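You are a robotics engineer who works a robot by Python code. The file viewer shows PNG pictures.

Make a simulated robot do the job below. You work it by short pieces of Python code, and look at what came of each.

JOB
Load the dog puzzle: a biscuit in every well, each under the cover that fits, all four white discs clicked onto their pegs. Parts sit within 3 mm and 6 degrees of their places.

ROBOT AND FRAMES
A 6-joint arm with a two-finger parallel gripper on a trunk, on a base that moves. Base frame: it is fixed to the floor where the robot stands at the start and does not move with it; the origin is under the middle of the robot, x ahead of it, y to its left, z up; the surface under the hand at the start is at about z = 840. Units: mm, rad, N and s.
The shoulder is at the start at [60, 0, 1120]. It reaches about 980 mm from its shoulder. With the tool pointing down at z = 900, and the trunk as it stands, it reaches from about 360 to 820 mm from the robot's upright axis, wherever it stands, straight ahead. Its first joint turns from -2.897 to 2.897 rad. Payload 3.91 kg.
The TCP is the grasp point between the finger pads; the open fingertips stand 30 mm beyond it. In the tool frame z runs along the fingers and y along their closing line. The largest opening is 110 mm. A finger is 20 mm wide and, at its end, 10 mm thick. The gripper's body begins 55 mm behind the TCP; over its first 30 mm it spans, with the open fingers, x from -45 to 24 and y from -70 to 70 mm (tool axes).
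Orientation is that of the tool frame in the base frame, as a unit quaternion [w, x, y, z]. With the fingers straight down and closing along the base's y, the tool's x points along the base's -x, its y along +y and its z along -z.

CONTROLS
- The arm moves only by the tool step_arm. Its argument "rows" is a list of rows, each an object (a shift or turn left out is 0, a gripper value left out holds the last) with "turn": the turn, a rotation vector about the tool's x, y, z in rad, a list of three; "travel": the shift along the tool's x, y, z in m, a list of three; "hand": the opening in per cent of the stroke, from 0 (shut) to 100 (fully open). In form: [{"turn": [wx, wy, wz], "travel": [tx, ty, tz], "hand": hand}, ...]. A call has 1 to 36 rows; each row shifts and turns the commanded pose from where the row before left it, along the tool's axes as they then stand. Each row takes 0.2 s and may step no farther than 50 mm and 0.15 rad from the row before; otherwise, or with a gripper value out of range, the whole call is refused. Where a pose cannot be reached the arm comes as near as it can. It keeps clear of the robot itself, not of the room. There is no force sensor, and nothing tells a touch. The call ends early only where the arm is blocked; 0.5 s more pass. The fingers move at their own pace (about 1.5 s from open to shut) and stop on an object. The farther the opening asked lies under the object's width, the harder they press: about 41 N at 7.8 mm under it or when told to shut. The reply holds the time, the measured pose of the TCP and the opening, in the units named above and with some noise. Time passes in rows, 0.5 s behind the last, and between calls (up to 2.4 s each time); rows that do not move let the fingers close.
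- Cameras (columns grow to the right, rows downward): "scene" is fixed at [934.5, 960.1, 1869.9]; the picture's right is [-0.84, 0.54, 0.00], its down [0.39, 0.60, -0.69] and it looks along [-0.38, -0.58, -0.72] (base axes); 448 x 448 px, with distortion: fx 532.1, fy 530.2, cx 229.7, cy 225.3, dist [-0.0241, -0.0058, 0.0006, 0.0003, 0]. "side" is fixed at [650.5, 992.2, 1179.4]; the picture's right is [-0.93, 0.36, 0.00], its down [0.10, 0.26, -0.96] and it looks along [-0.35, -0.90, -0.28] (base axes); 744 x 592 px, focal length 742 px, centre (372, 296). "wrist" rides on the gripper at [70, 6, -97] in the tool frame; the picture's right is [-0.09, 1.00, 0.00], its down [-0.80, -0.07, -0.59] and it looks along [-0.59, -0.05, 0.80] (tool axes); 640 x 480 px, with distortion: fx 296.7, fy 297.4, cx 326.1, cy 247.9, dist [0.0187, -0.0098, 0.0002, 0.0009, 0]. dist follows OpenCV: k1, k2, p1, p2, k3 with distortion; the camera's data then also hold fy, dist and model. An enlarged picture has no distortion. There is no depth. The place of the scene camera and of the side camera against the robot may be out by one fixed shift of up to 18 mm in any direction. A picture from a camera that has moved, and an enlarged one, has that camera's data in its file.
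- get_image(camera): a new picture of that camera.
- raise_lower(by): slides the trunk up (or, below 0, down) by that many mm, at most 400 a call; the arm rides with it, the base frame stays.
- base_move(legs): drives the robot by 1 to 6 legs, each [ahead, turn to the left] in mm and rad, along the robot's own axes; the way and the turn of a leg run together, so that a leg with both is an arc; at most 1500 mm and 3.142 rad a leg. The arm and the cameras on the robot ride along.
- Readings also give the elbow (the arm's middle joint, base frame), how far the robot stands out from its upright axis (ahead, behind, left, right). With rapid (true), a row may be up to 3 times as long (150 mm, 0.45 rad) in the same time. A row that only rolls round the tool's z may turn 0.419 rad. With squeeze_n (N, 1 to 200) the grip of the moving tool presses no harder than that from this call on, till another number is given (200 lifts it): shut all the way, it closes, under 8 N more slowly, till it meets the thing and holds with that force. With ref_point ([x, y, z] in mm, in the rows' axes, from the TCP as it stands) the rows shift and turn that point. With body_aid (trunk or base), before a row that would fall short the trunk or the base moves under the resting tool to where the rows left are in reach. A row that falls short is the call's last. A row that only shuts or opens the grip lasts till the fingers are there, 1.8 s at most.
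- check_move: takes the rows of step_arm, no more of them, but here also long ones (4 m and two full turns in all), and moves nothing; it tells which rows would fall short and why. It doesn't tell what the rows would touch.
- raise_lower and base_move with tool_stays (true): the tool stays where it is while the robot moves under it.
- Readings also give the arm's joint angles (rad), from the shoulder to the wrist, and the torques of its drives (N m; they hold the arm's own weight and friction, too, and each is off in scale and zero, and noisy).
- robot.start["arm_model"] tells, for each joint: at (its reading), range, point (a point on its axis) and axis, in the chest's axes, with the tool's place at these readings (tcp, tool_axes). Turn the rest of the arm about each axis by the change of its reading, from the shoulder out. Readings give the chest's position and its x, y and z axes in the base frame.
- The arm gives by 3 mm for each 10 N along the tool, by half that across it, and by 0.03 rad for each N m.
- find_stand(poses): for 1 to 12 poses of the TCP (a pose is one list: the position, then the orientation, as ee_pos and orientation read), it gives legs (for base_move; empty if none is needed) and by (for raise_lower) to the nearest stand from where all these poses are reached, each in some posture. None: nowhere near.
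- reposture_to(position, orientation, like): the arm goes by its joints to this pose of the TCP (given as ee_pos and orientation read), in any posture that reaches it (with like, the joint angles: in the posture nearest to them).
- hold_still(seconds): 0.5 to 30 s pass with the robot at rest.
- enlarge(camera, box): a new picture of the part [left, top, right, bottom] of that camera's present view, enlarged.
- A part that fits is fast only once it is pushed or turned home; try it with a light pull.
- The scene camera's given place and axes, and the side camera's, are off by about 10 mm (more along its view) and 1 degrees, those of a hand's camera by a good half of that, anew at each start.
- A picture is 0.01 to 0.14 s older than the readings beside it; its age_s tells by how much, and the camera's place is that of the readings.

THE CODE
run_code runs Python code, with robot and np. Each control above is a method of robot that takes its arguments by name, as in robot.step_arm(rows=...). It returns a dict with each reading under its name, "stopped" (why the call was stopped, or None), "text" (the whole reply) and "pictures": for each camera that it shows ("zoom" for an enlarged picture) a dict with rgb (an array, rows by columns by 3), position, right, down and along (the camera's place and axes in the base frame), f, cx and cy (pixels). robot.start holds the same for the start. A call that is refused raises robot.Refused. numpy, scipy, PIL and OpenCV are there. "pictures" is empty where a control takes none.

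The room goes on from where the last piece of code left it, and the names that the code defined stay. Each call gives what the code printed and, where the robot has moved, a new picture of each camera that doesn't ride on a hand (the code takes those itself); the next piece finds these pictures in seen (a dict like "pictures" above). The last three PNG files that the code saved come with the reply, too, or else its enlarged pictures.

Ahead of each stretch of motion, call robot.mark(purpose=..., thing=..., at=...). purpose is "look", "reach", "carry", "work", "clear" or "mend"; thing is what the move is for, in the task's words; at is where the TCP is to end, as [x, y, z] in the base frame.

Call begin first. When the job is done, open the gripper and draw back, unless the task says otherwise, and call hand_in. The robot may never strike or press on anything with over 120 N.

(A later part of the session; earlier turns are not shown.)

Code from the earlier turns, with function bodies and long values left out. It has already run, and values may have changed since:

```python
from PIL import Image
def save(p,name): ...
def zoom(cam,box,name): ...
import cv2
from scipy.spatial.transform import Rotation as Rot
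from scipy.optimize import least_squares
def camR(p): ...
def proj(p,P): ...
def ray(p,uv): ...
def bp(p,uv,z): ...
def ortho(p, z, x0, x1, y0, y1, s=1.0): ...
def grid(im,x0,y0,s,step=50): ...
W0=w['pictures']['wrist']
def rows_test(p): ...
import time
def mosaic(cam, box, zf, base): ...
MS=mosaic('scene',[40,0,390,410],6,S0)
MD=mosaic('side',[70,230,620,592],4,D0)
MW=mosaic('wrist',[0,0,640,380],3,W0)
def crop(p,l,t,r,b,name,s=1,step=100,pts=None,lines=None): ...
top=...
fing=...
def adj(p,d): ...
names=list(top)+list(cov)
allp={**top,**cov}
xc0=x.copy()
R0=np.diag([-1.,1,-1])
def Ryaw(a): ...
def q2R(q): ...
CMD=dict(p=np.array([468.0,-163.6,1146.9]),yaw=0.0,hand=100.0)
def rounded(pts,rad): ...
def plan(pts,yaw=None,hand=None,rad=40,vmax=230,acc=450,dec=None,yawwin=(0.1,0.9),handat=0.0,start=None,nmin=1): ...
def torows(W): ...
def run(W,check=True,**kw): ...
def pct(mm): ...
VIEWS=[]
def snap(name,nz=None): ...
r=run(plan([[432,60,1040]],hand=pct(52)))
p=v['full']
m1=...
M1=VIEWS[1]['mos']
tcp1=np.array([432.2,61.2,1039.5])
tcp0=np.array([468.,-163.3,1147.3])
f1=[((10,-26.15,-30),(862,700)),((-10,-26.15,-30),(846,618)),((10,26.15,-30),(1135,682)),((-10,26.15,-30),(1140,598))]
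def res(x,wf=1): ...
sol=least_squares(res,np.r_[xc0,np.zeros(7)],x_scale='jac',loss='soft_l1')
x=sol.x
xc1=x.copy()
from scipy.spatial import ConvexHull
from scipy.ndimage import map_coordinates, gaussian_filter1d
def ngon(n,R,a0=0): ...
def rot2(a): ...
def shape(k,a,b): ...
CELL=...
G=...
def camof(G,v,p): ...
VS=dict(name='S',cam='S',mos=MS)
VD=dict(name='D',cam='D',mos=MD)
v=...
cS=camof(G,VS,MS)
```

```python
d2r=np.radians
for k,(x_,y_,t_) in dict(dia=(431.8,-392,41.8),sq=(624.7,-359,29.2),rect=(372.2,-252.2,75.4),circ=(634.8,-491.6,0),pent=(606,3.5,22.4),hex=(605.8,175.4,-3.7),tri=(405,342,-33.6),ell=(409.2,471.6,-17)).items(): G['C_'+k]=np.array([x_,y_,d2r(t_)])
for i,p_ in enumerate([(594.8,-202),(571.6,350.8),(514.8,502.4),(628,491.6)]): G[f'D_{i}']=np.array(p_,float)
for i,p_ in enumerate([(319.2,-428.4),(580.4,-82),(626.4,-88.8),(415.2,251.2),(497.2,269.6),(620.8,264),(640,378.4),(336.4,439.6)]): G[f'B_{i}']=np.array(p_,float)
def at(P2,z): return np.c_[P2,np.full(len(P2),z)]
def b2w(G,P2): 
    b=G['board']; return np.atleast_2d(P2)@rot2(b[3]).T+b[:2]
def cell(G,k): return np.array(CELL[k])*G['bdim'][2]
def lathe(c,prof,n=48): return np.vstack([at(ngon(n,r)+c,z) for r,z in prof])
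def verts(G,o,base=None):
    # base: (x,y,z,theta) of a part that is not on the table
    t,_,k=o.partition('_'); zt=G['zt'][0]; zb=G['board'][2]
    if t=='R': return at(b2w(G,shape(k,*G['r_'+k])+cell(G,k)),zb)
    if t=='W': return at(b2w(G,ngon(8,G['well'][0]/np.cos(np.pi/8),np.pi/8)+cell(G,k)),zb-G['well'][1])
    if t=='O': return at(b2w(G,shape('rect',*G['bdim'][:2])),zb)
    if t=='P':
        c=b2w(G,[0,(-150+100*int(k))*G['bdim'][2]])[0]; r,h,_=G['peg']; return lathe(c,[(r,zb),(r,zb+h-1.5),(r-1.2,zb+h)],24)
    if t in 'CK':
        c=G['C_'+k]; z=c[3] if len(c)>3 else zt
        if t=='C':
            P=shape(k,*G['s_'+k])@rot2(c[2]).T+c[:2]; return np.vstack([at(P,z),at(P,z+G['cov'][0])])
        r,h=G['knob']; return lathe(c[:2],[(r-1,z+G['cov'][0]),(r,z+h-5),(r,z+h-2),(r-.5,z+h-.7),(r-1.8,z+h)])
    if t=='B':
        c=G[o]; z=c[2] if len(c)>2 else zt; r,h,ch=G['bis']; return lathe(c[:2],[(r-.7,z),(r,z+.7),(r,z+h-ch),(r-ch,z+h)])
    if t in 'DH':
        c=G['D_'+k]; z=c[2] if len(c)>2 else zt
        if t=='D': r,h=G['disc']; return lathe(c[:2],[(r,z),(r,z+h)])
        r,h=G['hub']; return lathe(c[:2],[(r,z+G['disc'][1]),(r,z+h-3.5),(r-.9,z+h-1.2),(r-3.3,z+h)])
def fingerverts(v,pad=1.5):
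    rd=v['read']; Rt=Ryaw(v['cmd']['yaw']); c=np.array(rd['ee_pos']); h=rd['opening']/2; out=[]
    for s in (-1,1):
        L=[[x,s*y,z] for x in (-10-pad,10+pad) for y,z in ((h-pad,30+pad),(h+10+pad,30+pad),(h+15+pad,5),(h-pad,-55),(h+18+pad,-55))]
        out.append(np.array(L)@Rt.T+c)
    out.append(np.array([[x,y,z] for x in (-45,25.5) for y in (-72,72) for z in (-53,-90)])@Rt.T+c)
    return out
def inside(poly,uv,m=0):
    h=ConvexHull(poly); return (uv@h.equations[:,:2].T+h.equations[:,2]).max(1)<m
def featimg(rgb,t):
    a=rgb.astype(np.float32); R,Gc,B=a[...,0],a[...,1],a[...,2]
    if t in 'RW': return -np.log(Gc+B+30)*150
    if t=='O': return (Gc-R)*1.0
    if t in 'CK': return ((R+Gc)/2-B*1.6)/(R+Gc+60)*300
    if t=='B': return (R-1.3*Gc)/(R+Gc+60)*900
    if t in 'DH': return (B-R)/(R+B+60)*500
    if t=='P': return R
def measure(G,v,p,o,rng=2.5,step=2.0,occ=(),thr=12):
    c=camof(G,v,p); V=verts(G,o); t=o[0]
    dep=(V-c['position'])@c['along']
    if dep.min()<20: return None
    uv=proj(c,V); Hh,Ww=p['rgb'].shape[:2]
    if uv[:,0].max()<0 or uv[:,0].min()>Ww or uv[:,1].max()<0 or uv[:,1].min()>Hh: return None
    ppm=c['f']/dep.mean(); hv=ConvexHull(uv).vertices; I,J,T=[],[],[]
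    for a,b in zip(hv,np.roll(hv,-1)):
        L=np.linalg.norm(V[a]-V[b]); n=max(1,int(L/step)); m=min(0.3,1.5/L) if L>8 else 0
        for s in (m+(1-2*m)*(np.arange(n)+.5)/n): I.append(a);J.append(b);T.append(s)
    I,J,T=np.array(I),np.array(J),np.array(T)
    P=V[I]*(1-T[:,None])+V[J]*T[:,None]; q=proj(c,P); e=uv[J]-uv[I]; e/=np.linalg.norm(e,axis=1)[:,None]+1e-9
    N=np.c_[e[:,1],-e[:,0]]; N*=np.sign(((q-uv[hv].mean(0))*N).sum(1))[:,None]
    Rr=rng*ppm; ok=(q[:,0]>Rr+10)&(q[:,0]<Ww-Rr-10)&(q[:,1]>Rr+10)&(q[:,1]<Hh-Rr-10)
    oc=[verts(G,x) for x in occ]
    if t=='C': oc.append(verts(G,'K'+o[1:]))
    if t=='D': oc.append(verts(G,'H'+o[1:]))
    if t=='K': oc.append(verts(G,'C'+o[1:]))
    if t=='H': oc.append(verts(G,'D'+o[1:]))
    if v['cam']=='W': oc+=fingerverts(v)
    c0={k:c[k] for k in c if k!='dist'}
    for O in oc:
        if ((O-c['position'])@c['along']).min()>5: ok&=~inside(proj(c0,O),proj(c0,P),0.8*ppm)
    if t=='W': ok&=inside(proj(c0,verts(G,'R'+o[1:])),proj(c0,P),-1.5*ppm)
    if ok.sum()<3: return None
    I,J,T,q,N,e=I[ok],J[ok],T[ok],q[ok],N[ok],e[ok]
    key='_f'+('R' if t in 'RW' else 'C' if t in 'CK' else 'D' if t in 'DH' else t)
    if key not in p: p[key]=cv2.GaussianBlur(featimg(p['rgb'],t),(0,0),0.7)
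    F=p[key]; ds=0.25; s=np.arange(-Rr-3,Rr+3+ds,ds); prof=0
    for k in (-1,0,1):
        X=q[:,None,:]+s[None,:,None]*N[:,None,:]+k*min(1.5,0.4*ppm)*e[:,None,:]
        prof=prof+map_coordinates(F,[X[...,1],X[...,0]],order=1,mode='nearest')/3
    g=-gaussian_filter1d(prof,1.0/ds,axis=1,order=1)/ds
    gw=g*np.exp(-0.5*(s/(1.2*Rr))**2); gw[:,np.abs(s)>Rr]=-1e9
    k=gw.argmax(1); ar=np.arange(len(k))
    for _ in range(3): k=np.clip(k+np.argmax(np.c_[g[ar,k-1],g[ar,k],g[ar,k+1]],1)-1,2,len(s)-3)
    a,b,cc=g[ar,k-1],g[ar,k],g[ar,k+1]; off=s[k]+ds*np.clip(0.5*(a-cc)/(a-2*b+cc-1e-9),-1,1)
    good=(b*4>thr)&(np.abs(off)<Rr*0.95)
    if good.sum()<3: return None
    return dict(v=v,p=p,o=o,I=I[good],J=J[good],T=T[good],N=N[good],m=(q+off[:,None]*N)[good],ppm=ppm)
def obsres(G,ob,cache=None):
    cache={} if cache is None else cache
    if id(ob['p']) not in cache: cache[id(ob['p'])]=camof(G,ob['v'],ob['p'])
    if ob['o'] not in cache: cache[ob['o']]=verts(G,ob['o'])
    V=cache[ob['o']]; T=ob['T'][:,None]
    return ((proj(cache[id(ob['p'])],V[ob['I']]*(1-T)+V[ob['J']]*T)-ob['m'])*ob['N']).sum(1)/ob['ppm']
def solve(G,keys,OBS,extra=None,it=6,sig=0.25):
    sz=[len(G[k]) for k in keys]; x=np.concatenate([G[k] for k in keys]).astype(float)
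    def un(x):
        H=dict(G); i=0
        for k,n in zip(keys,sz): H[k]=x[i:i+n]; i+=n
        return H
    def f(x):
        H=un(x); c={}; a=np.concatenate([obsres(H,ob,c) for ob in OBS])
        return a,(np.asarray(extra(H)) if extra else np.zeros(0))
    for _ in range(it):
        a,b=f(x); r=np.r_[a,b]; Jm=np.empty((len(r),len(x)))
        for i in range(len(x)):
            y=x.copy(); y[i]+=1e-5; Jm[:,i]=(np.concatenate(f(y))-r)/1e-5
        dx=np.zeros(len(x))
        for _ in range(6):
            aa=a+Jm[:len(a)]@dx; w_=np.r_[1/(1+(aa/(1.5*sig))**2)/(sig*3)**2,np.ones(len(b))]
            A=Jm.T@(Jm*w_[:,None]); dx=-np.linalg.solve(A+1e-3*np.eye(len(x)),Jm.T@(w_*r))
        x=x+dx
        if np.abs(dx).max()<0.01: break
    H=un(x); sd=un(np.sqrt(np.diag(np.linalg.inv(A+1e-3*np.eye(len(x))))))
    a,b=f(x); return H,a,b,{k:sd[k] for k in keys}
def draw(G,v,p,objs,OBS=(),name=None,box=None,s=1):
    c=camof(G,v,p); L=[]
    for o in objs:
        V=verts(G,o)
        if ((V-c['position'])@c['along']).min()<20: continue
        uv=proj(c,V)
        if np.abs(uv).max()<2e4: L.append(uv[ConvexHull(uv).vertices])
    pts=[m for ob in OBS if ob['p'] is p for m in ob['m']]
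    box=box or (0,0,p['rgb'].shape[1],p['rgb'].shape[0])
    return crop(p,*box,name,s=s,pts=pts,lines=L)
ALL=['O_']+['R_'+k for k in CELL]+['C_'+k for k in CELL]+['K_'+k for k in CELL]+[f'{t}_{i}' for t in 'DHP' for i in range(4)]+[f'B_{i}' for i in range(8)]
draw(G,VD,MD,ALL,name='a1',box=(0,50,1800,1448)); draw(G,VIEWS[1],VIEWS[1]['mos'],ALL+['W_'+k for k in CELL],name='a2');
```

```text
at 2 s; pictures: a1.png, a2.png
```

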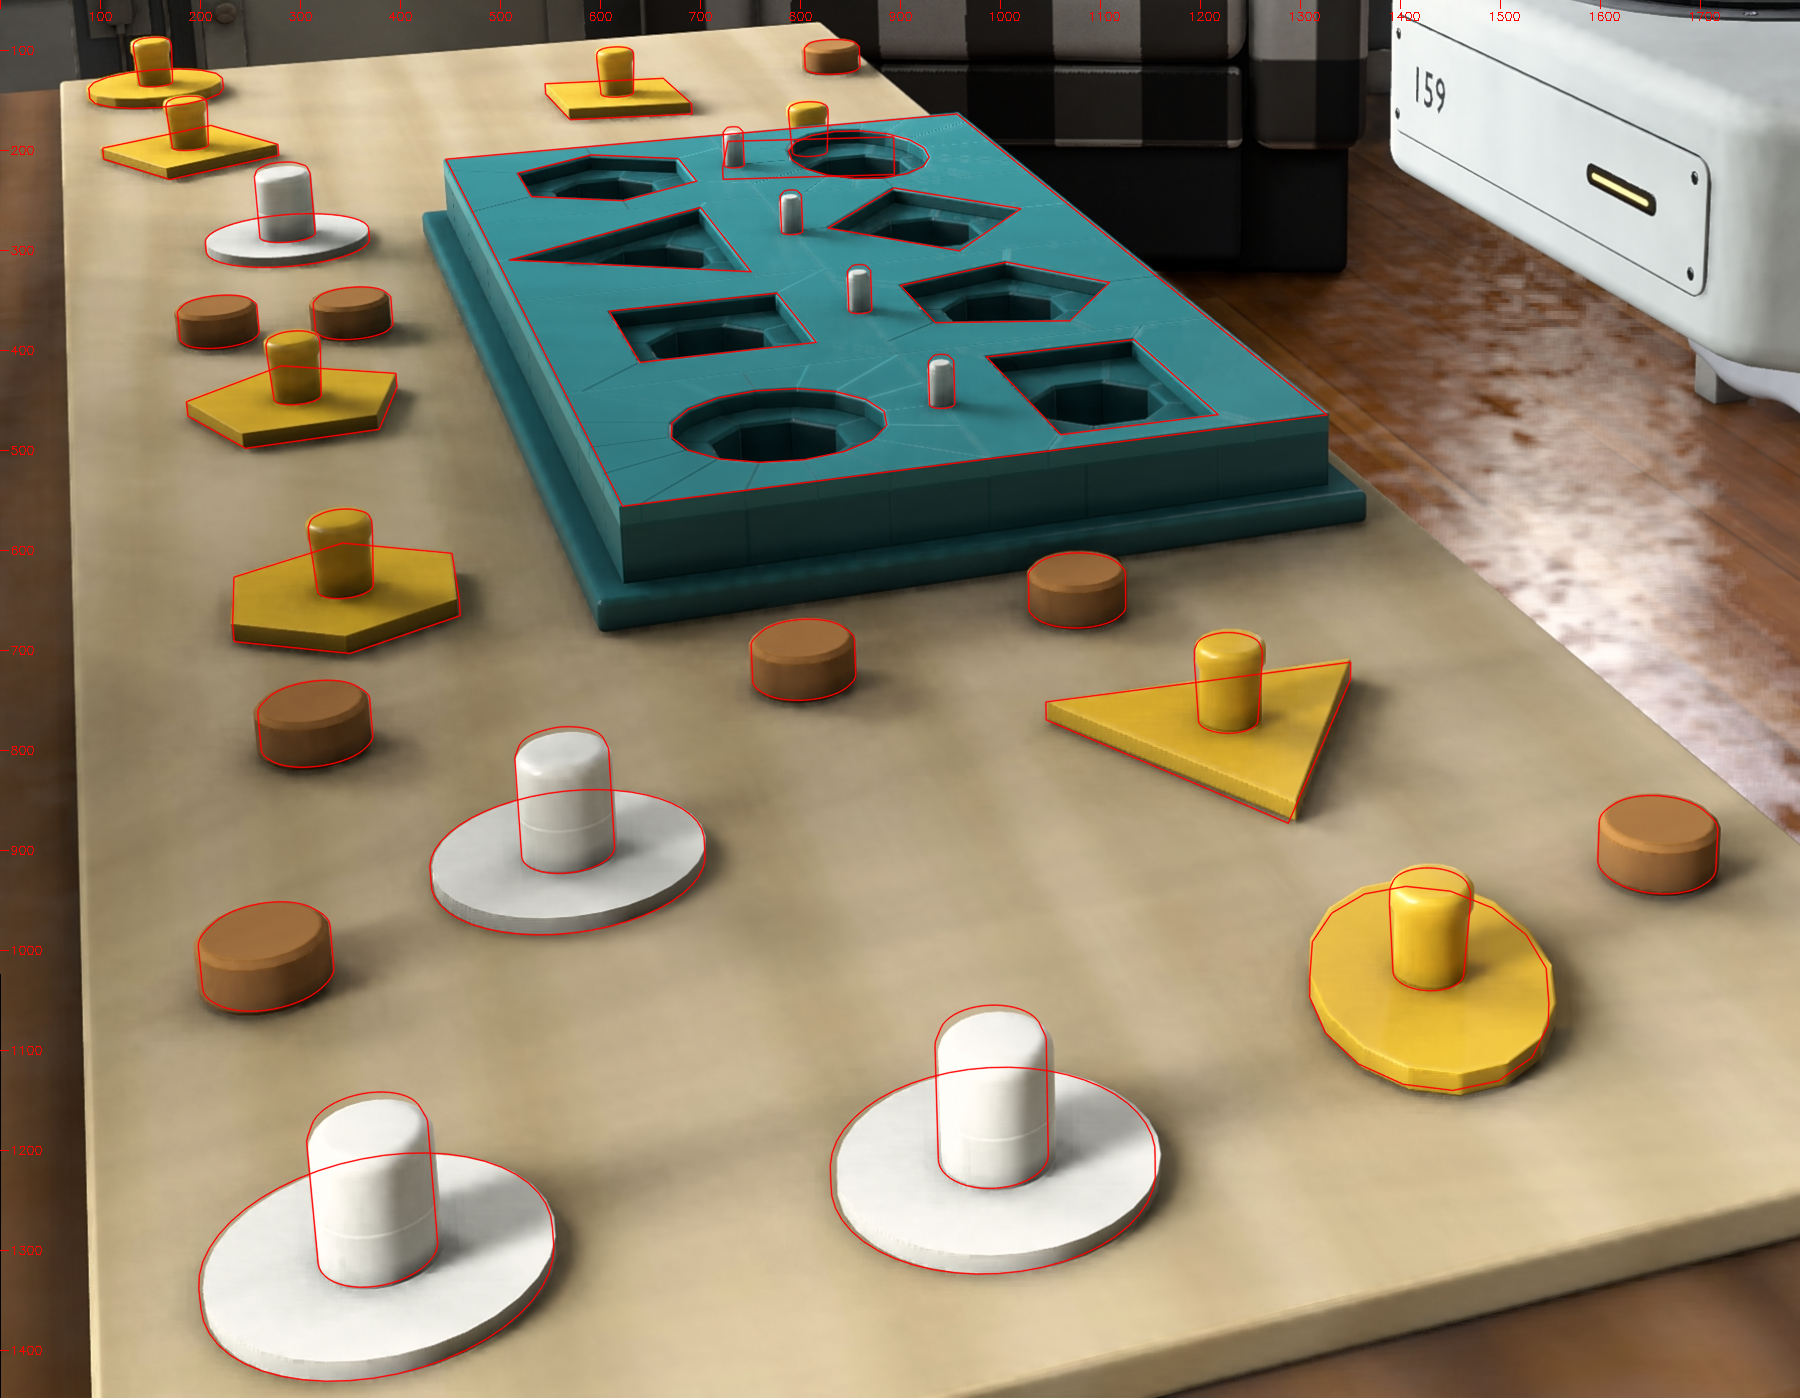

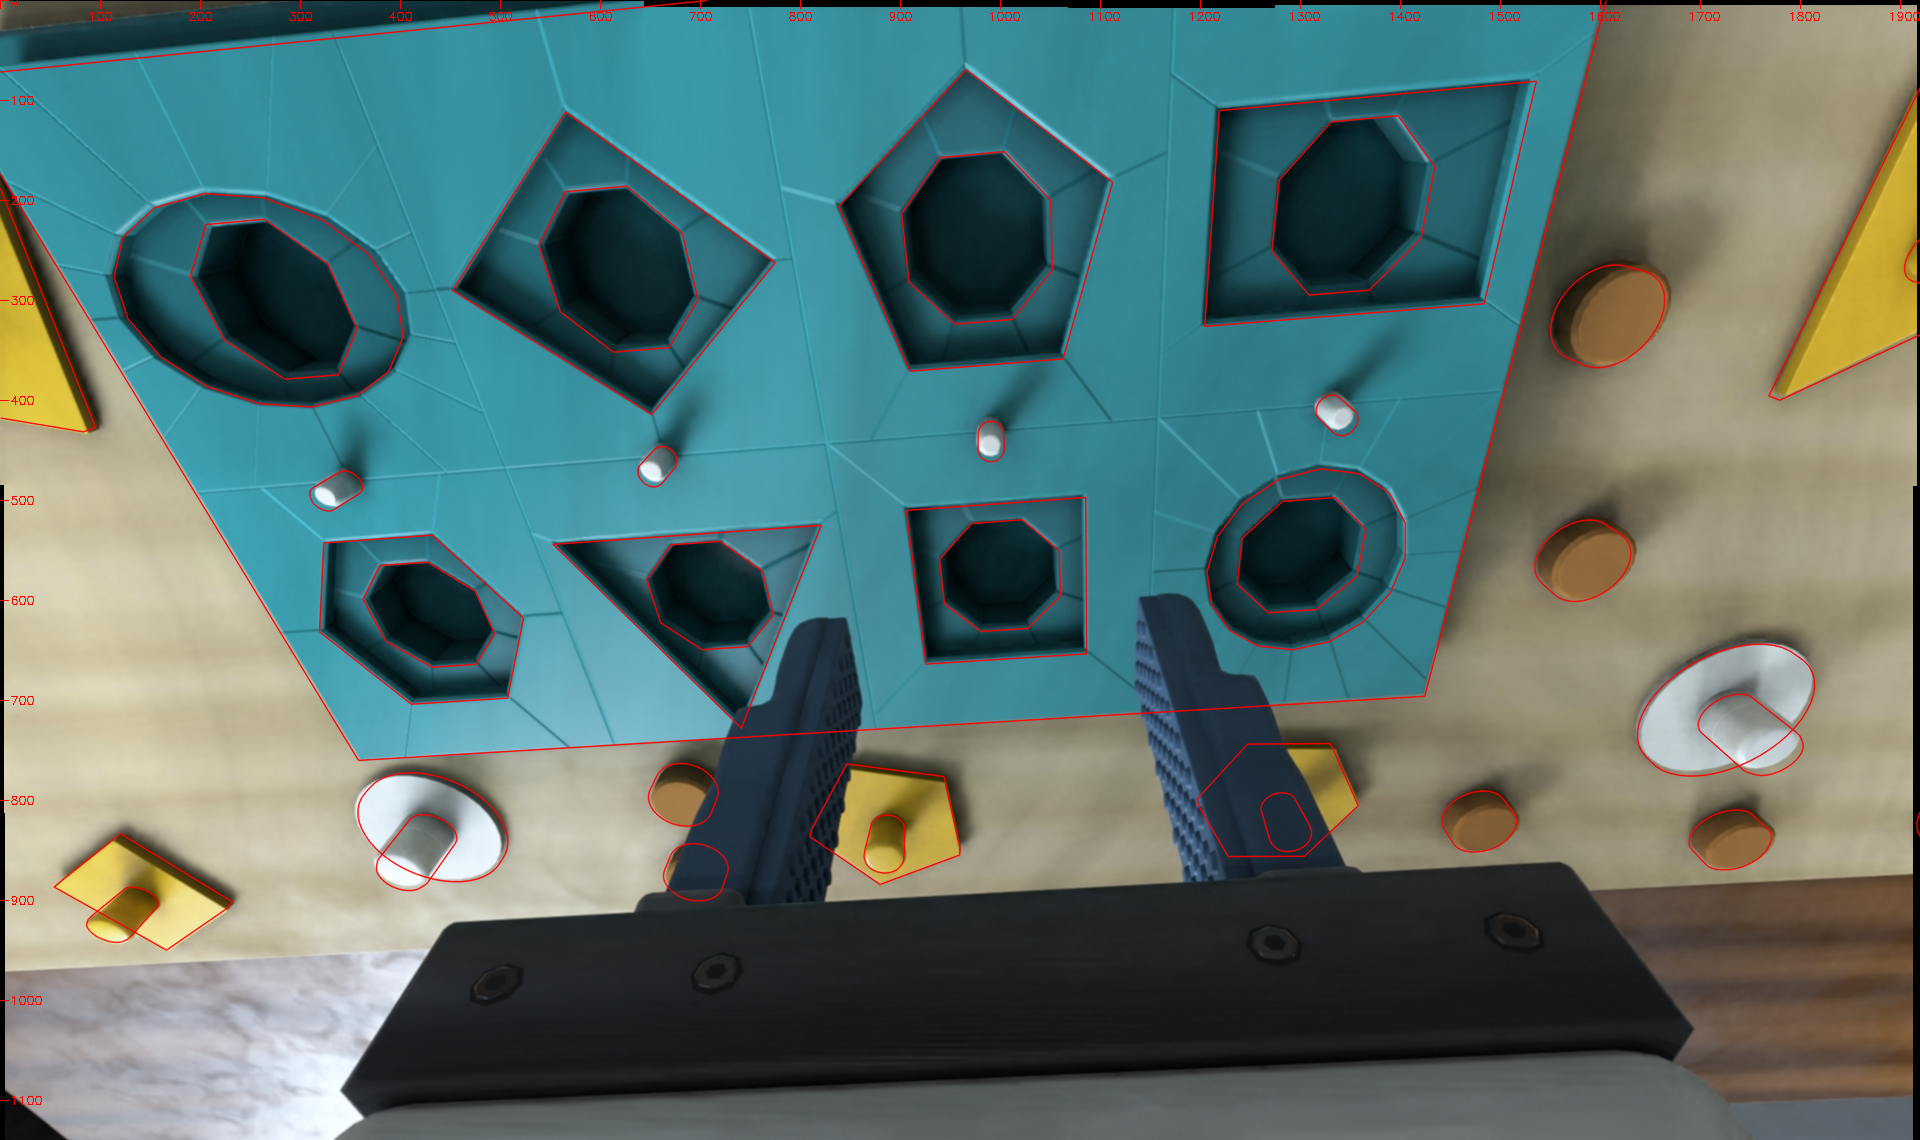

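```python
CN=np.array([70.,6,-97]); RN=R0.T@camR(W0).T
def toolpose(G,v):
    n=G['n_'+v['name']]; return v['cmd']['p']+n[:3], Rot.from_rotvec(n[3:]).as_matrix()@Ryaw(v['cmd']['yaw'])
def camof(G,v,p):
    if v['cam']=='S': return adj(p,G['cS'])
    if v['cam']=='D': return adj(p,G['cD'])
    t,Rt=toolpose(G,v); q={k:a for k,a in p.items() if k[0]!='_'}
    q['position']=t+Rt@(CN+G['cW'][:3]); q['right'],q['down'],q['along']=(Rt@Rot.from_rotvec(G['cW'][3:]).as_matrix()@RN).T
    return q
def readn(v):
    rd=v['read']; Rc=Ryaw(v['cmd']['yaw'])
    a=np.r_[np.array(rd['ee_pos'])-v['cmd']['p'],Rot.from_matrix(q2R(rd['orientation'])@Rc.T).as_rotvec()]
    Rt=camR(v['full']).T@RN.T
    b=np.r_[v['full']['position']-Rt@CN-v['cmd']['p'],Rot.from_matrix(Rt@Rc.T).as_rotvec()]
    return a,b
for v in VIEWS: print(readn(v)); G['n_'+v['name']]=np.mean(readn(v),0); v['rn']=readn(v)
G['fp']=np.array([1.0,10.])
FW=[(0,(-10,-1),(718,712)),(0,(10,-1),(693,629)),(0,(-10,1),(1286,675)),(0,(10,1),(1298,586)),(1,(-10,-1),(862,700)),(1,(10,-1),(846,618)),(1,(-10,1),(1135,682)),(1,(10,1),(1140,598))]
# fingertip corners in the fixed cameras: (view, picture, tool point, pixel)
FF=[(0,'scene_f',(-10,-55,30),(163,241)),(0,'scene_f',(10,-55,30),(201,231)),(0,'side_f',(-10,-55,30),(261,543)),(0,'side_f',(-10,65,30),(339,569)),(0,'side_f',(10,65,30),(425,568)),
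    (1,'scene_f',(-10,-26.15,30),(169,320)),(1,'scene_f',(10,-26.15,30),(207,311)),(1,'side_f',(-10,-26.15,30),(273,509)),(1,'side_f',(-10,36.15,30),(343,558)),(1,'side_f',(10,36.15,30),(438,553))]
def extra(H,fixed=True):
    r=[]
    for v in VIEWS:
        if v.get('use',True):
            n=H['n_'+v['name']]
            for a in v['rn']: r+=list((n[:3]-a[:3])/0.8)+list((n[3:]-a[3:])/0.002)
    for i,(x_,s),uv in FW:
        v=VIEWS[i]; t,Rt=toolpose(H,v); P=t+Rt@[x_/10*H['fp'][1],s*(v['read']['opening']/2+H['fp'][0]),30]
        r+=list((proj(camof(H,v,v['mos']),P)[0]-uv)/2)
    for i,pk,d,uv in FF:
        v=VIEWS[i]; t,Rt=toolpose(H,v)
        r+=list((proj(adj(v[pk],H['cS' if pk=='scene_f' else 'cD']),t+Rt@d)[0]-uv)/4)
    r+=list(H['cS'][:3]/15)+list(H['cS'][3:]/.015)+list(H['cD'][:3]/15)+list(H['cD'][3:]/.015)+list(H['cW'][:3]/25)+list(H['cW'][3:]/.012)+[H['fp'][0]/2,(H['fp'][1]-10)/1]
    return r
BOARD=['R_'+k for k in CELL]+['W_'+k for k in CELL]+[f'P_{i}' for i in range(4)]
PARTS=['C_'+k for k in CELL]+['K_'+k for k in CELL]+[f'{t}_{i}' for t in 'DH' for i in range(4)]+[f'B_{i}' for i in range(8)]
def gather(G,v,objs,rng=2.0,step=3.0,pics=None):
    out=[]
    for p in (pics or ([v['mos']] if 'mos' in v else v['zooms'] or [v['full']])):
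        for o in objs:
            ob=measure(G,v,p,o,rng,step,occ=['O_'] if o[0] in 'CKBDH' and len(G.get({'K':'C','H':'D'}.get(o[0],o[0])+o[1:]))==(3 if o[0] in 'CK' else 2) else ())
            if ob: out.append(ob)
    return out
keys=[k for k in G]
for rng in (2.5,1.3):
    OBS=[ob for v in [VS,VD]+VIEWS for ob in gather(G,v,BOARD+PARTS,rng)]
    t=time.time(); G,a,b,sd=solve(G,keys,OBS,extra,it=3); print(len(a),np.median(np.abs(a)),time.time()-t)
for k in keys: print(k,G[k].round(3),'+-',sd[k].round(3))
print(np.round(b,1))
```

```text
(array([ 0.5, -0.1,  0. ,  0. ,  0. ,  0. ]), array([-0.2,  1.1,  0.9,  0. ,  0. ,  0. ]))
(array([-0.4  ,  2.   , -0.3  , -0.002,  0.002,  0.   ]), array([ 0.135,  1.868, -0.767, -0.001,  0.004,  0.002]))
7205 0.12728168348873833 8.687473773956299
7270 0.10019879702539793 8.666298627853394
board [427.812  12.134 884.31   -0.   ] +- [0.474 0.463 0.72  0.002]
bdim [105. 200.   1.] +- [31.623 31.623  0.003]
zt [852.923] +- [0.786]
cS [ 2.025  0.753 11.053  0.006 -0.005  0.004] +- [2.749 3.018 2.42  0.    0.001 0.002]
cD [ 1.127 -7.717  6.721 -0.003 -0.002  0.007] +- [2.429 2.941 0.64  0.    0.    0.002]
cW [ 16.172  -2.119 -20.301   0.001   0.006  -0.01 ] +- [0.358 0.306 0.502 0.001 0.001 0.002]
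r_sq [27.735  0.   ] +- [ 0.094 31.623]
r_rect [24.245 37.805] +- [0.094 0.153]
r_hex [35.377  0.   ] +- [ 0.12  31.623]
r_tri [49.565  0.   ] +- [ 0.176 31.623]
r_pent [36.899  0.   ] +- [ 0.126 31.623]
r_dia [36.28  44.119] +- [0.186 0.212]
r_circ [31.755  0.   ] +- [ 0.108 31.623]
r_ell [26.74  40.606] +- [0.115 0.172]
cov [5.206] +- [0.092]
knob [ 8.514 26.593] +- [0.108 0.128]
bis [13.84  12.411  1.495] +- [0.054 0.17  0.223]
disc [31.243  3.392] +- [0.104 0.142]
hub [11.022 29.919] +- [0.113 0.154]
peg [ 3.711 14.14   0.   ] +- [ 0.056  0.121 31.623]
well [18.852  6.007] +- [0.06  0.061]
s_ell [26.217 39.959] +- [0.14  0.231]
s_dia [35.155 42.805] +- [0.214 0.249]
s_pent [35.838  0.   ] +- [ 0.144 31.623]
s_rect [23.38  37.175] +- [0.125 0.165]
s_hex [34.472  0.   ] +- [ 0.126 31.623]
s_tri [48.139  0.   ] +- [ 0.204 31.623]
s_sq [26.909  0.   ] +- [ 0.117 31.623]
s_circ [30.906  0.   ] +- [ 0.135 31.623]
n_start [-0.069  0.533  0.275  0.     0.001  0.   ] +- [0.478 0.511 0.431 0.001 0.001 0.001]
n_mid1 [ 0.082  1.911 -0.383 -0.002  0.002  0.001] +- [0.473 0.504 0.432 0.001 0.001 0.001]
C_dia [ 431.034 -390.494    0.731] +- [0.923 1.056 0.005]
C_sq [ 624.591 -358.416    0.5  ] +- [0.995 1.053 0.006]
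C_rect [ 371.677 -250.488    1.316] +- [0.706 0.739 0.005]
C_circ [ 634.77  -489.993    0.088] +- [1.239 1.383 0.031]
C_pent [606.036   4.677   0.377] +- [0.662 0.578 0.007]
C_hex [605.955 176.726  -0.078] +- [0.813 0.833 0.008]
C_tri [403.965 344.126  -0.566] +- [0.985 1.182 0.004]
C_ell [408.519 473.661  -0.28 ] +- [1.247 1.523 0.009]
D_0 [ 594.109 -203.05 ] +- [0.729 0.694]
D_1 [571.151 351.239] +- [1.059 1.223]
D_2 [513.795 504.1  ] +- [1.325 1.603]
D_3 [627.646 492.764] +- [1.389 1.61 ]
B_0 [ 319.903 -424.242] +- [1.063 1.201]
B_1 [581.129 -80.108] +- [0.613 0.532]
B_2 [626.666 -86.968] +- [0.704 0.6  ]
B_3 [415.107 253.575] +- [0.809 0.952]
B_4 [497.421 271.998] +- [0.855 0.996]
B_5 [621.485 265.779] +- [0.969 1.043]
B_6 [640.747 380.532] +- [1.194 1.333]
B_7 [336.614 442.634] +- [1.218 1.464]
fp [0.972 9.322] +- [0.192 0.154]
[-0.7  0.8  0.3  0.2  0.4  0.2  0.2 -0.7 -0.8  0.2  0.4  0.2  0.6 -0.1 -0.1  0.2  0.1  0.4 -0.1  0.1  0.5 -0.5 -0.8 -0.6  0.3 -0.5  0.3 -0.1 -0.2 -0.6  0.2
  0.2 -0.4  0.8 -0.2  0.1  0.6  0.8 -0.6 -0.2 -0.2  0.7  0.3 -0.   0.6  0.2  0.1  0.6 -0.3  0.3  0.3  0.5  0.8 -1.4  0.6 -0.5  0.1  0.1 -0.2 -0.4  0.1  0.1
  0.7  0.4 -0.3  0.3  0.1 -0.5  0.4 -0.2 -0.1  0.5  0.6 -0.1 -0.8  0.1  0.5 -0.8  0.5 -0.7]
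at 2 s; pictures: none, as the robot has not moved
```

```python
def zoomat(v,P,half=48,name=None):
    # enlarged wrist picture round the world point P (half: mm to each side)
    c=camof(G,v,v['full']); uv=proj(c,P)[0]; dep=(np.asarray(P)-c['position'])@c['along']
    hh=max(40,half*c['f']/dep); hw=hh*4/3
    l=int(np.clip(uv[0]-hw,0,640-2*hw)); t=int(np.clip(uv[1]-hh,0,480-2*hh))
    p=robot.enlarge(camera='wrist',box=[l,t,min(640,int(l+2*hw)),min(480,int(t+2*hh))])['pictures']['zoom']
    p['cx']-=0.5; p['cy']-=0.5; v['zooms'].append(p); return p
def newview(name):
    v=snap(name); v['cam']='W'; v['rn']=readn(v); G['n_'+name]=np.mean(v['rn'],0); return v
b=G['B_3']
robot.mark(purpose='reach',thing='biscuit',at=[b[0],b[1],889])
r=run(plan([[b[0],b[1],975],[b[0],b[1],922]],yaw=d2r(60),hand=pct(42),rad=[(110,50)],dec=300,yawwin=(0.0,0.9)))
v=newview('hB3'); print(v['rn'])
v['mos']=mosaic('wrist',[0,0,640,380],3,v['full'])
draw(G,v,v['mos'],ALL,name='a1');
```

```text
t=5.0 n=12 cmd=[415.1 253.6 922. ] yaw=60.0 err=[-0.3  0.2 -0.3] rot=[0.001 0.003 0.002] open=42.6 chest=[-0.3, 0.3, 1118.9] stopped=None
(array([-0.307,  0.225, -0.3  ,  0.001,  0.003,  0.002]), array([-0.473, -0.467,  0.584, -0.   ,  0.003,  0.   ]))
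at 5 s; pictures: scene, side, a1.png
```

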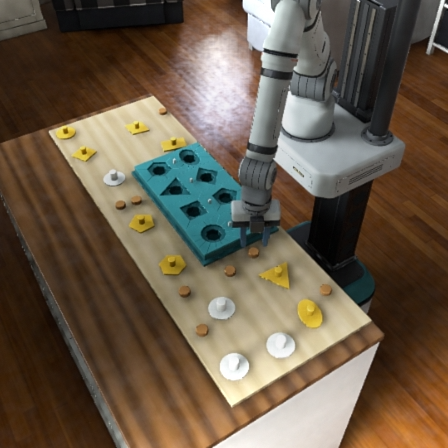

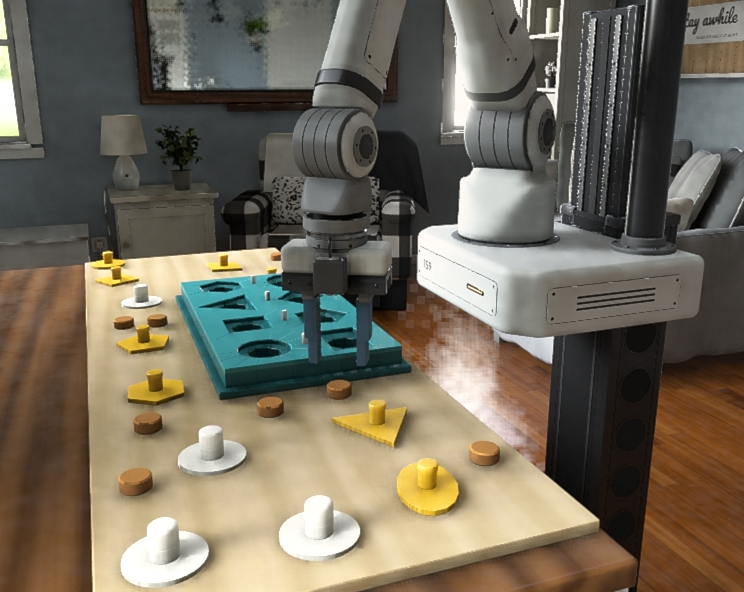

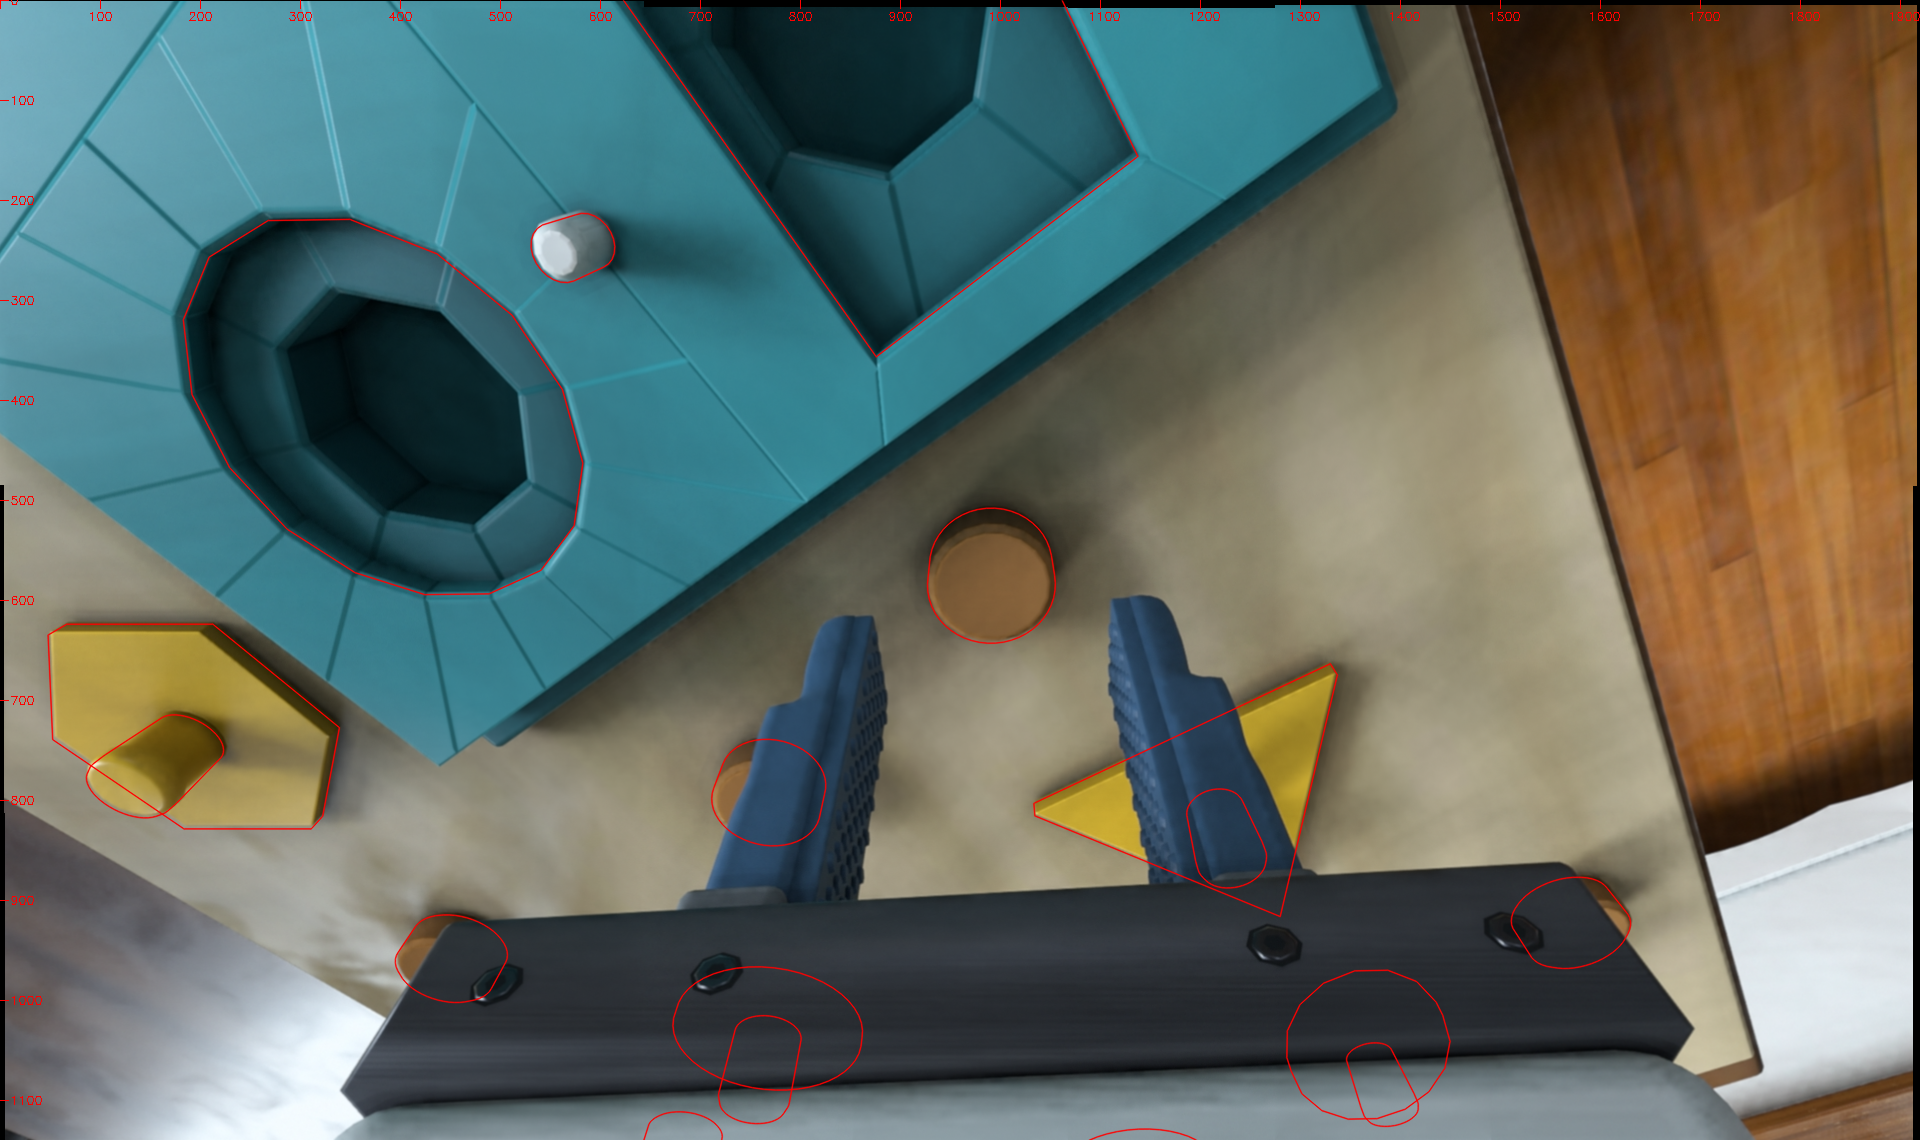

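```python
v['side_f']=zoom('side',[275,305,399,404],'f_side')
p=v['side_f']; p['cx']-=.5; p['cy']-=.5
for rng in (1.5,):
    OBS0=[ob for vv in [VS,VD]+VIEWS for ob in gather(G,vv,BOARD+PARTS,rng)]
    keys=[k for k in G]
    G,a,b,sd=solve(G,keys,OBS0,extra,it=3); print(len(a),np.median(np.abs(a)))
for k in ['board','bdim','zt','cW','B_3','n_start','n_mid1','n_hB3','fp','bis','well']: print(k,G[k].round(3),'+-',sd[k].round(3))
t,Rt=toolpose(G,v); h=v['read']['opening']/2
c=adj(p,G['cD'])
pts=proj(c,[t+Rt@[x_,s*y_,30] for x_ in (-10,10) for s in (-1,1) for y_ in (h,h+10)])
crop(p,0,0,744,592,'f_side',pts=pts,s=1.5)
# well floor depth from the wrist view
c=camof(G,v,v['mos']); Wv=verts(G,'W_circ'); print(proj(c,Wv).round())
for dz in (12,14,16,18): print(dz,proj(c,Wv-[0,0,dz]).round().tolist())
```

```text
f_side (592, 744, 3) {'position': array([ 650.5,  992.2, 1179.4]), 'right': array([-0.933,  0.361,  0.   ]), 'down': array([ 0.1  ,  0.257, -0.961]), 'along': array([-0.347, -0.896, -0.276]), 'f': 4436.8, 'cx': 581.3, 'cy': -53.8, 'age_s': 0.045}
7670 0.100099473240662
board [427.783  12.06  884.035   0.   ] +- [0.385 0.359 0.519 0.002]
bdim [105.    200.      1.001] +- [31.623 31.623  0.002]
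zt [852.626] +- [0.551]
cW [ 16.184  -2.109 -20.344   0.001   0.006  -0.01 ] +- [0.282 0.244 0.368 0.001 0.001 0.002]
B_3 [415.004 253.583] +- [0.487 0.506]
n_start [-0.046  0.43   0.14   0.     0.001  0.   ] +- [0.476 0.482 0.386 0.001 0.001 0.001]
n_mid1 [ 0.03   1.863 -0.597 -0.002  0.002  0.001] +- [0.342 0.341 0.336 0.001 0.001 0.001]
n_hB3 [-0.36   0.028  0.49   0.     0.003  0.001] +- [0.464 0.468 0.39  0.001 0.001 0.001]
fp [0.982 9.324] +- [0.166 0.153]
bis [13.851 12.417  1.5  ] +- [0.043 0.168 0.222]
well [18.863  6.008] +- [0.042 0.059]
[[386. 510.]
 [473. 524.]
 [526. 478.]
 [516. 392.]
 [439. 311.]
 [339. 292.]
 [286. 350.]
 [309. 441.]]
12 [[418.0, 487.0], [500.0, 501.0], [551.0, 457.0], [543.0, 374.0], [472.0, 298.0], [379.0, 280.0], [327.0, 334.0], [347.0, 421.0]]
14 [[423.0, 483.0], [504.0, 497.0], [555.0, 454.0], [547.0, 372.0], [477.0, 296.0], [385.0, 278.0], [334.0, 332.0], [353.0, 418.0]]
16 [[428.0, 480.0], [508.0, 493.0], [559.0, 450.0], [552.0, 369.0], [482.0, 294.0], [391.0, 276.0], [340.0, 330.0], [359.0, 415.0]]
18 [[433.0, 476.0], [512.0, 490.0], [563.0, 447.0], [556.0, 366.0], [487.0, 292.0], [397.0, 274.0], [346.0, 327.0], [364.0, 412.0]]
at 5 s; pictures: f_side.png
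```

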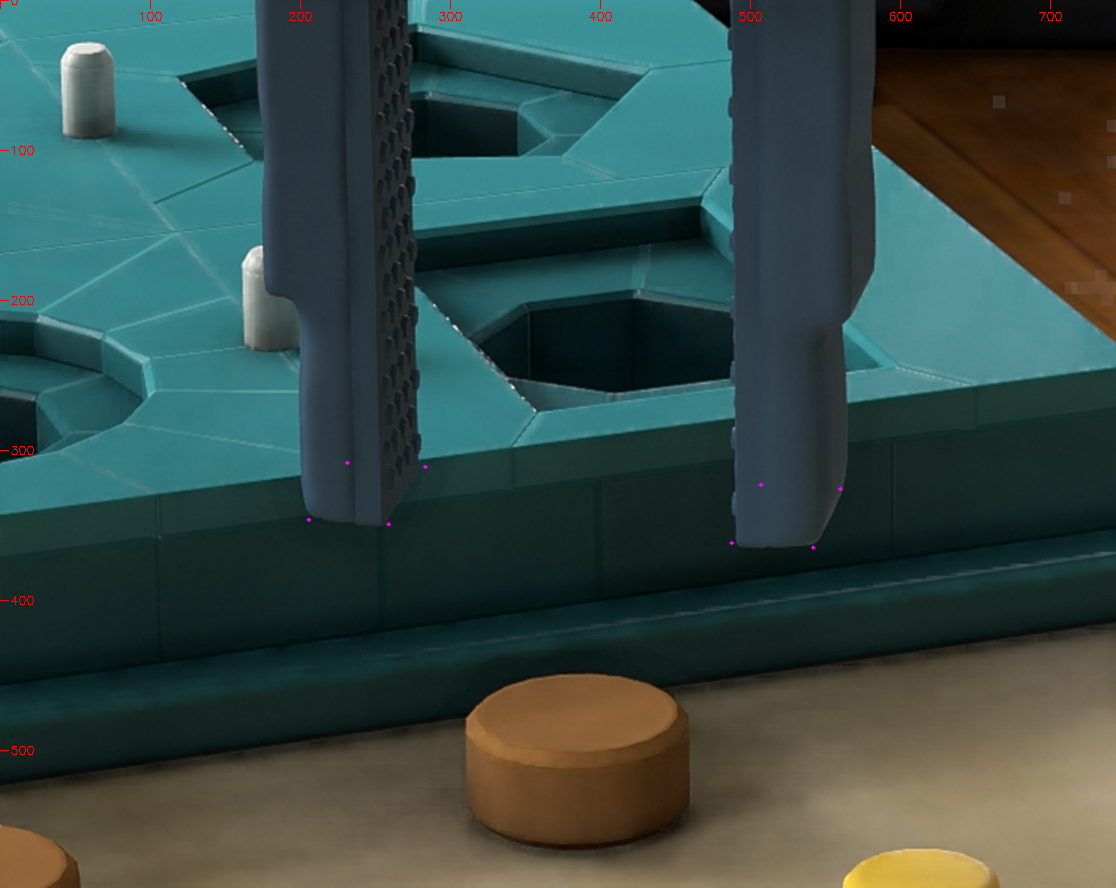

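```python
def grip(mm=0,**kw):
    return run([dict(p=CMD['p'].copy(),yaw=CMD['yaw'],hand=pct(mm))],check=False,**kw)
def still(hand,n=1,like=None):
    like=like or CMD
    return [dict(p=like['p'].copy(),yaw=like['yaw'],hand=hand) for _ in range(n)]
def wellxy(k): return b2w(G,cell(G,k))[0]
b=G['B_3']; ZB=G['zt'][0]+35.5
W=plan([[b[0],b[1],ZB]],dec=200); W+=still(0,like=W[-1])
r=run(W,squeeze_n=15)
v=newview('gB3'); p=zoomat(v,np.r_[b,859],35); draw(G,v,p,['B_3'],name='a1');
```

```text
t=7.9 n=5 cmd=[415.  253.6 888.1] yaw=60.0 err=[ 1.   1.2 -2.5] rot=[-0.003  0.001  0.002] open=25.5 chest=[-0.3, 0.3, 1118.9] stopped=None
at 8 s; pictures: scene, side, a1.png
```

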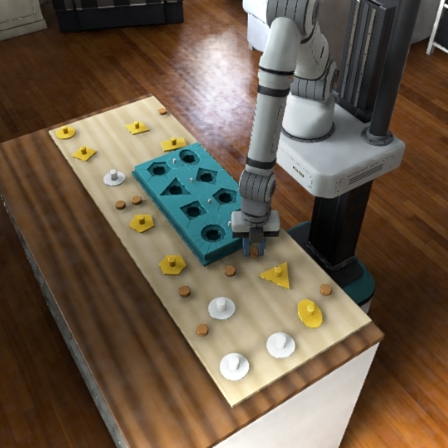

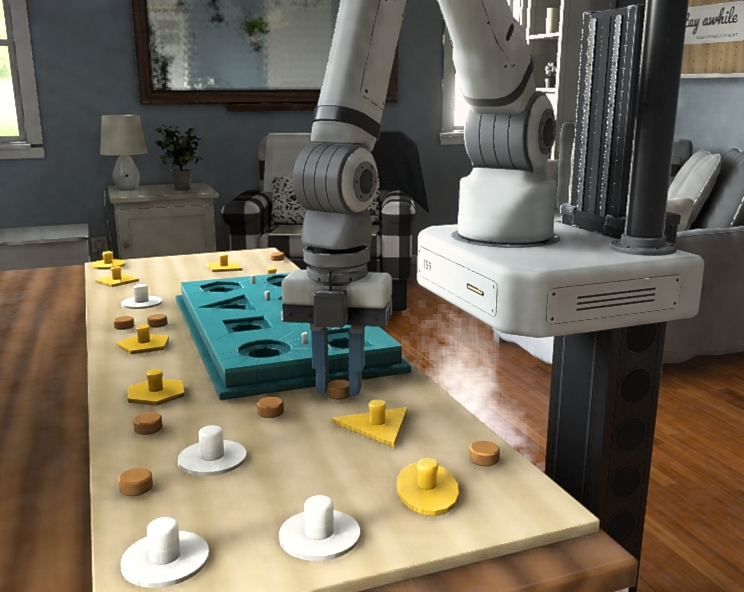

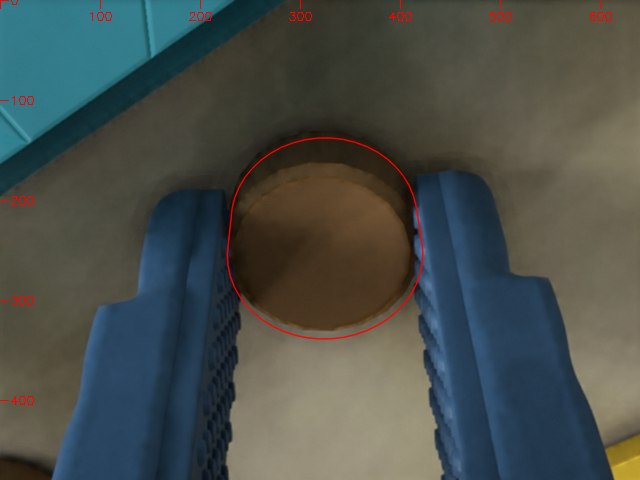

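```python
print(v['rn'])
def prior_n(v,sp=1.0,sr=0.002):
    def f(H):
        n=H['n_'+v['name']]; return np.concatenate([np.r_[(n[:3]-a[:3])/sp,(n[3:]-a[3:])/sr] for a in v['rn']])
    return f
def localize(v,objs=None,pics=None,verbose=True):
    global G
    objs=objs or BOARD
    for rng in (3,1.5,1.0):
        OB=gather(G,v,objs,rng,2.0,pics=pics)
        if not OB: print('nothing seen'); return []
        G,a,b,sd=solve(G,['n_'+v['name']],OB,prior_n(v),it=3)
    if verbose: print('loc',v['name'],G['n_'+v['name']].round(4),'+-',sd['n_'+v['name']][:3].round(2),'n',len(a),'med',np.median(np.abs(a)).round(2))
    return OB
v['mos']=mosaic('wrist',[0,0,640,300],2,v['full'])
OB=localize(v)
draw(G,v,v['mos'],ALL,OB,name='a1')
p=zoom('side',[275,335,399,434],'f_side'); p['cx']-=.5; p['cy']-=.5
t,Rt=toolpose(G,v); h=v['read']['opening']/2
pts=proj(adj(p,G['cD']),[t+Rt@[x_,s*y_,30] for x_ in (-10,10) for s in (-1,1) for y_ in (h,h+10)])
crop(p,0,0,744,592,'f_side',pts=pts,s=1.5)
AM=robot.start['arm_model']
def fk(q):
    T=np.eye(4)
    for i in range(7):
        a=np.array(AM['axis'][i],float)
        if np.linalg.norm(a)<.5: continue
        Rr=Rot.from_rotvec(a/np.linalg.norm(a)*(q[i]-AM['at'][i])).as_matrix(); M=np.eye(4); M[:3,:3]=Rr; M[:3,3]=AM['point'][i]-Rr@AM['point'][i]; T=T@M
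    return T[:3,:3]@AM['tcp']+T[:3,3], T[:3,:3]@np.array(AM['tool_axes']).T
for vv in VIEWS: 
    rd=vv['read']; print(vv['name'],(fk(rd['joint angles'])[0]+[0,0,1119.5]-vv['cmd']['p']).round(1),G['n_'+vv['name']][:3].round(1))
```

```text
(array([ 0.996,  1.217, -2.526, -0.003,  0.001,  0.002]), array([ 0.342,  0.585, -0.738, -0.003,  0.003, -0.001]))
loc gB3 [ 0.594  1.579 -0.186 -0.003  0.002 -0.   ] +- [0.17 0.09 0.25] n 248 med 0.06
f_side (592, 744, 3) {'position': array([ 650.5,  992.2, 1179.4]), 'right': array([-0.933,  0.361,  0.   ]), 'down': array([ 0.1  ,  0.257, -0.961]), 'along': array([-0.347, -0.896, -0.276]), 'f': 4436.8, 'cx': 581.3, 'cy': -233.2, 'age_s': 0.072}
start [-0.3 -0.3  0.2] [-0.   0.4  0.1]
mid1 [-0.9  1.  -0.8] [ 0.   1.9 -0.6]
hB3 [-0.6 -0.3 -0. ] [-0.4  0.   0.5]
gB3 [ 0.5  0.5 -0.5] [ 0.6  1.6 -0.2]
at 8 s; pictures: a1.png, f_side.png
```

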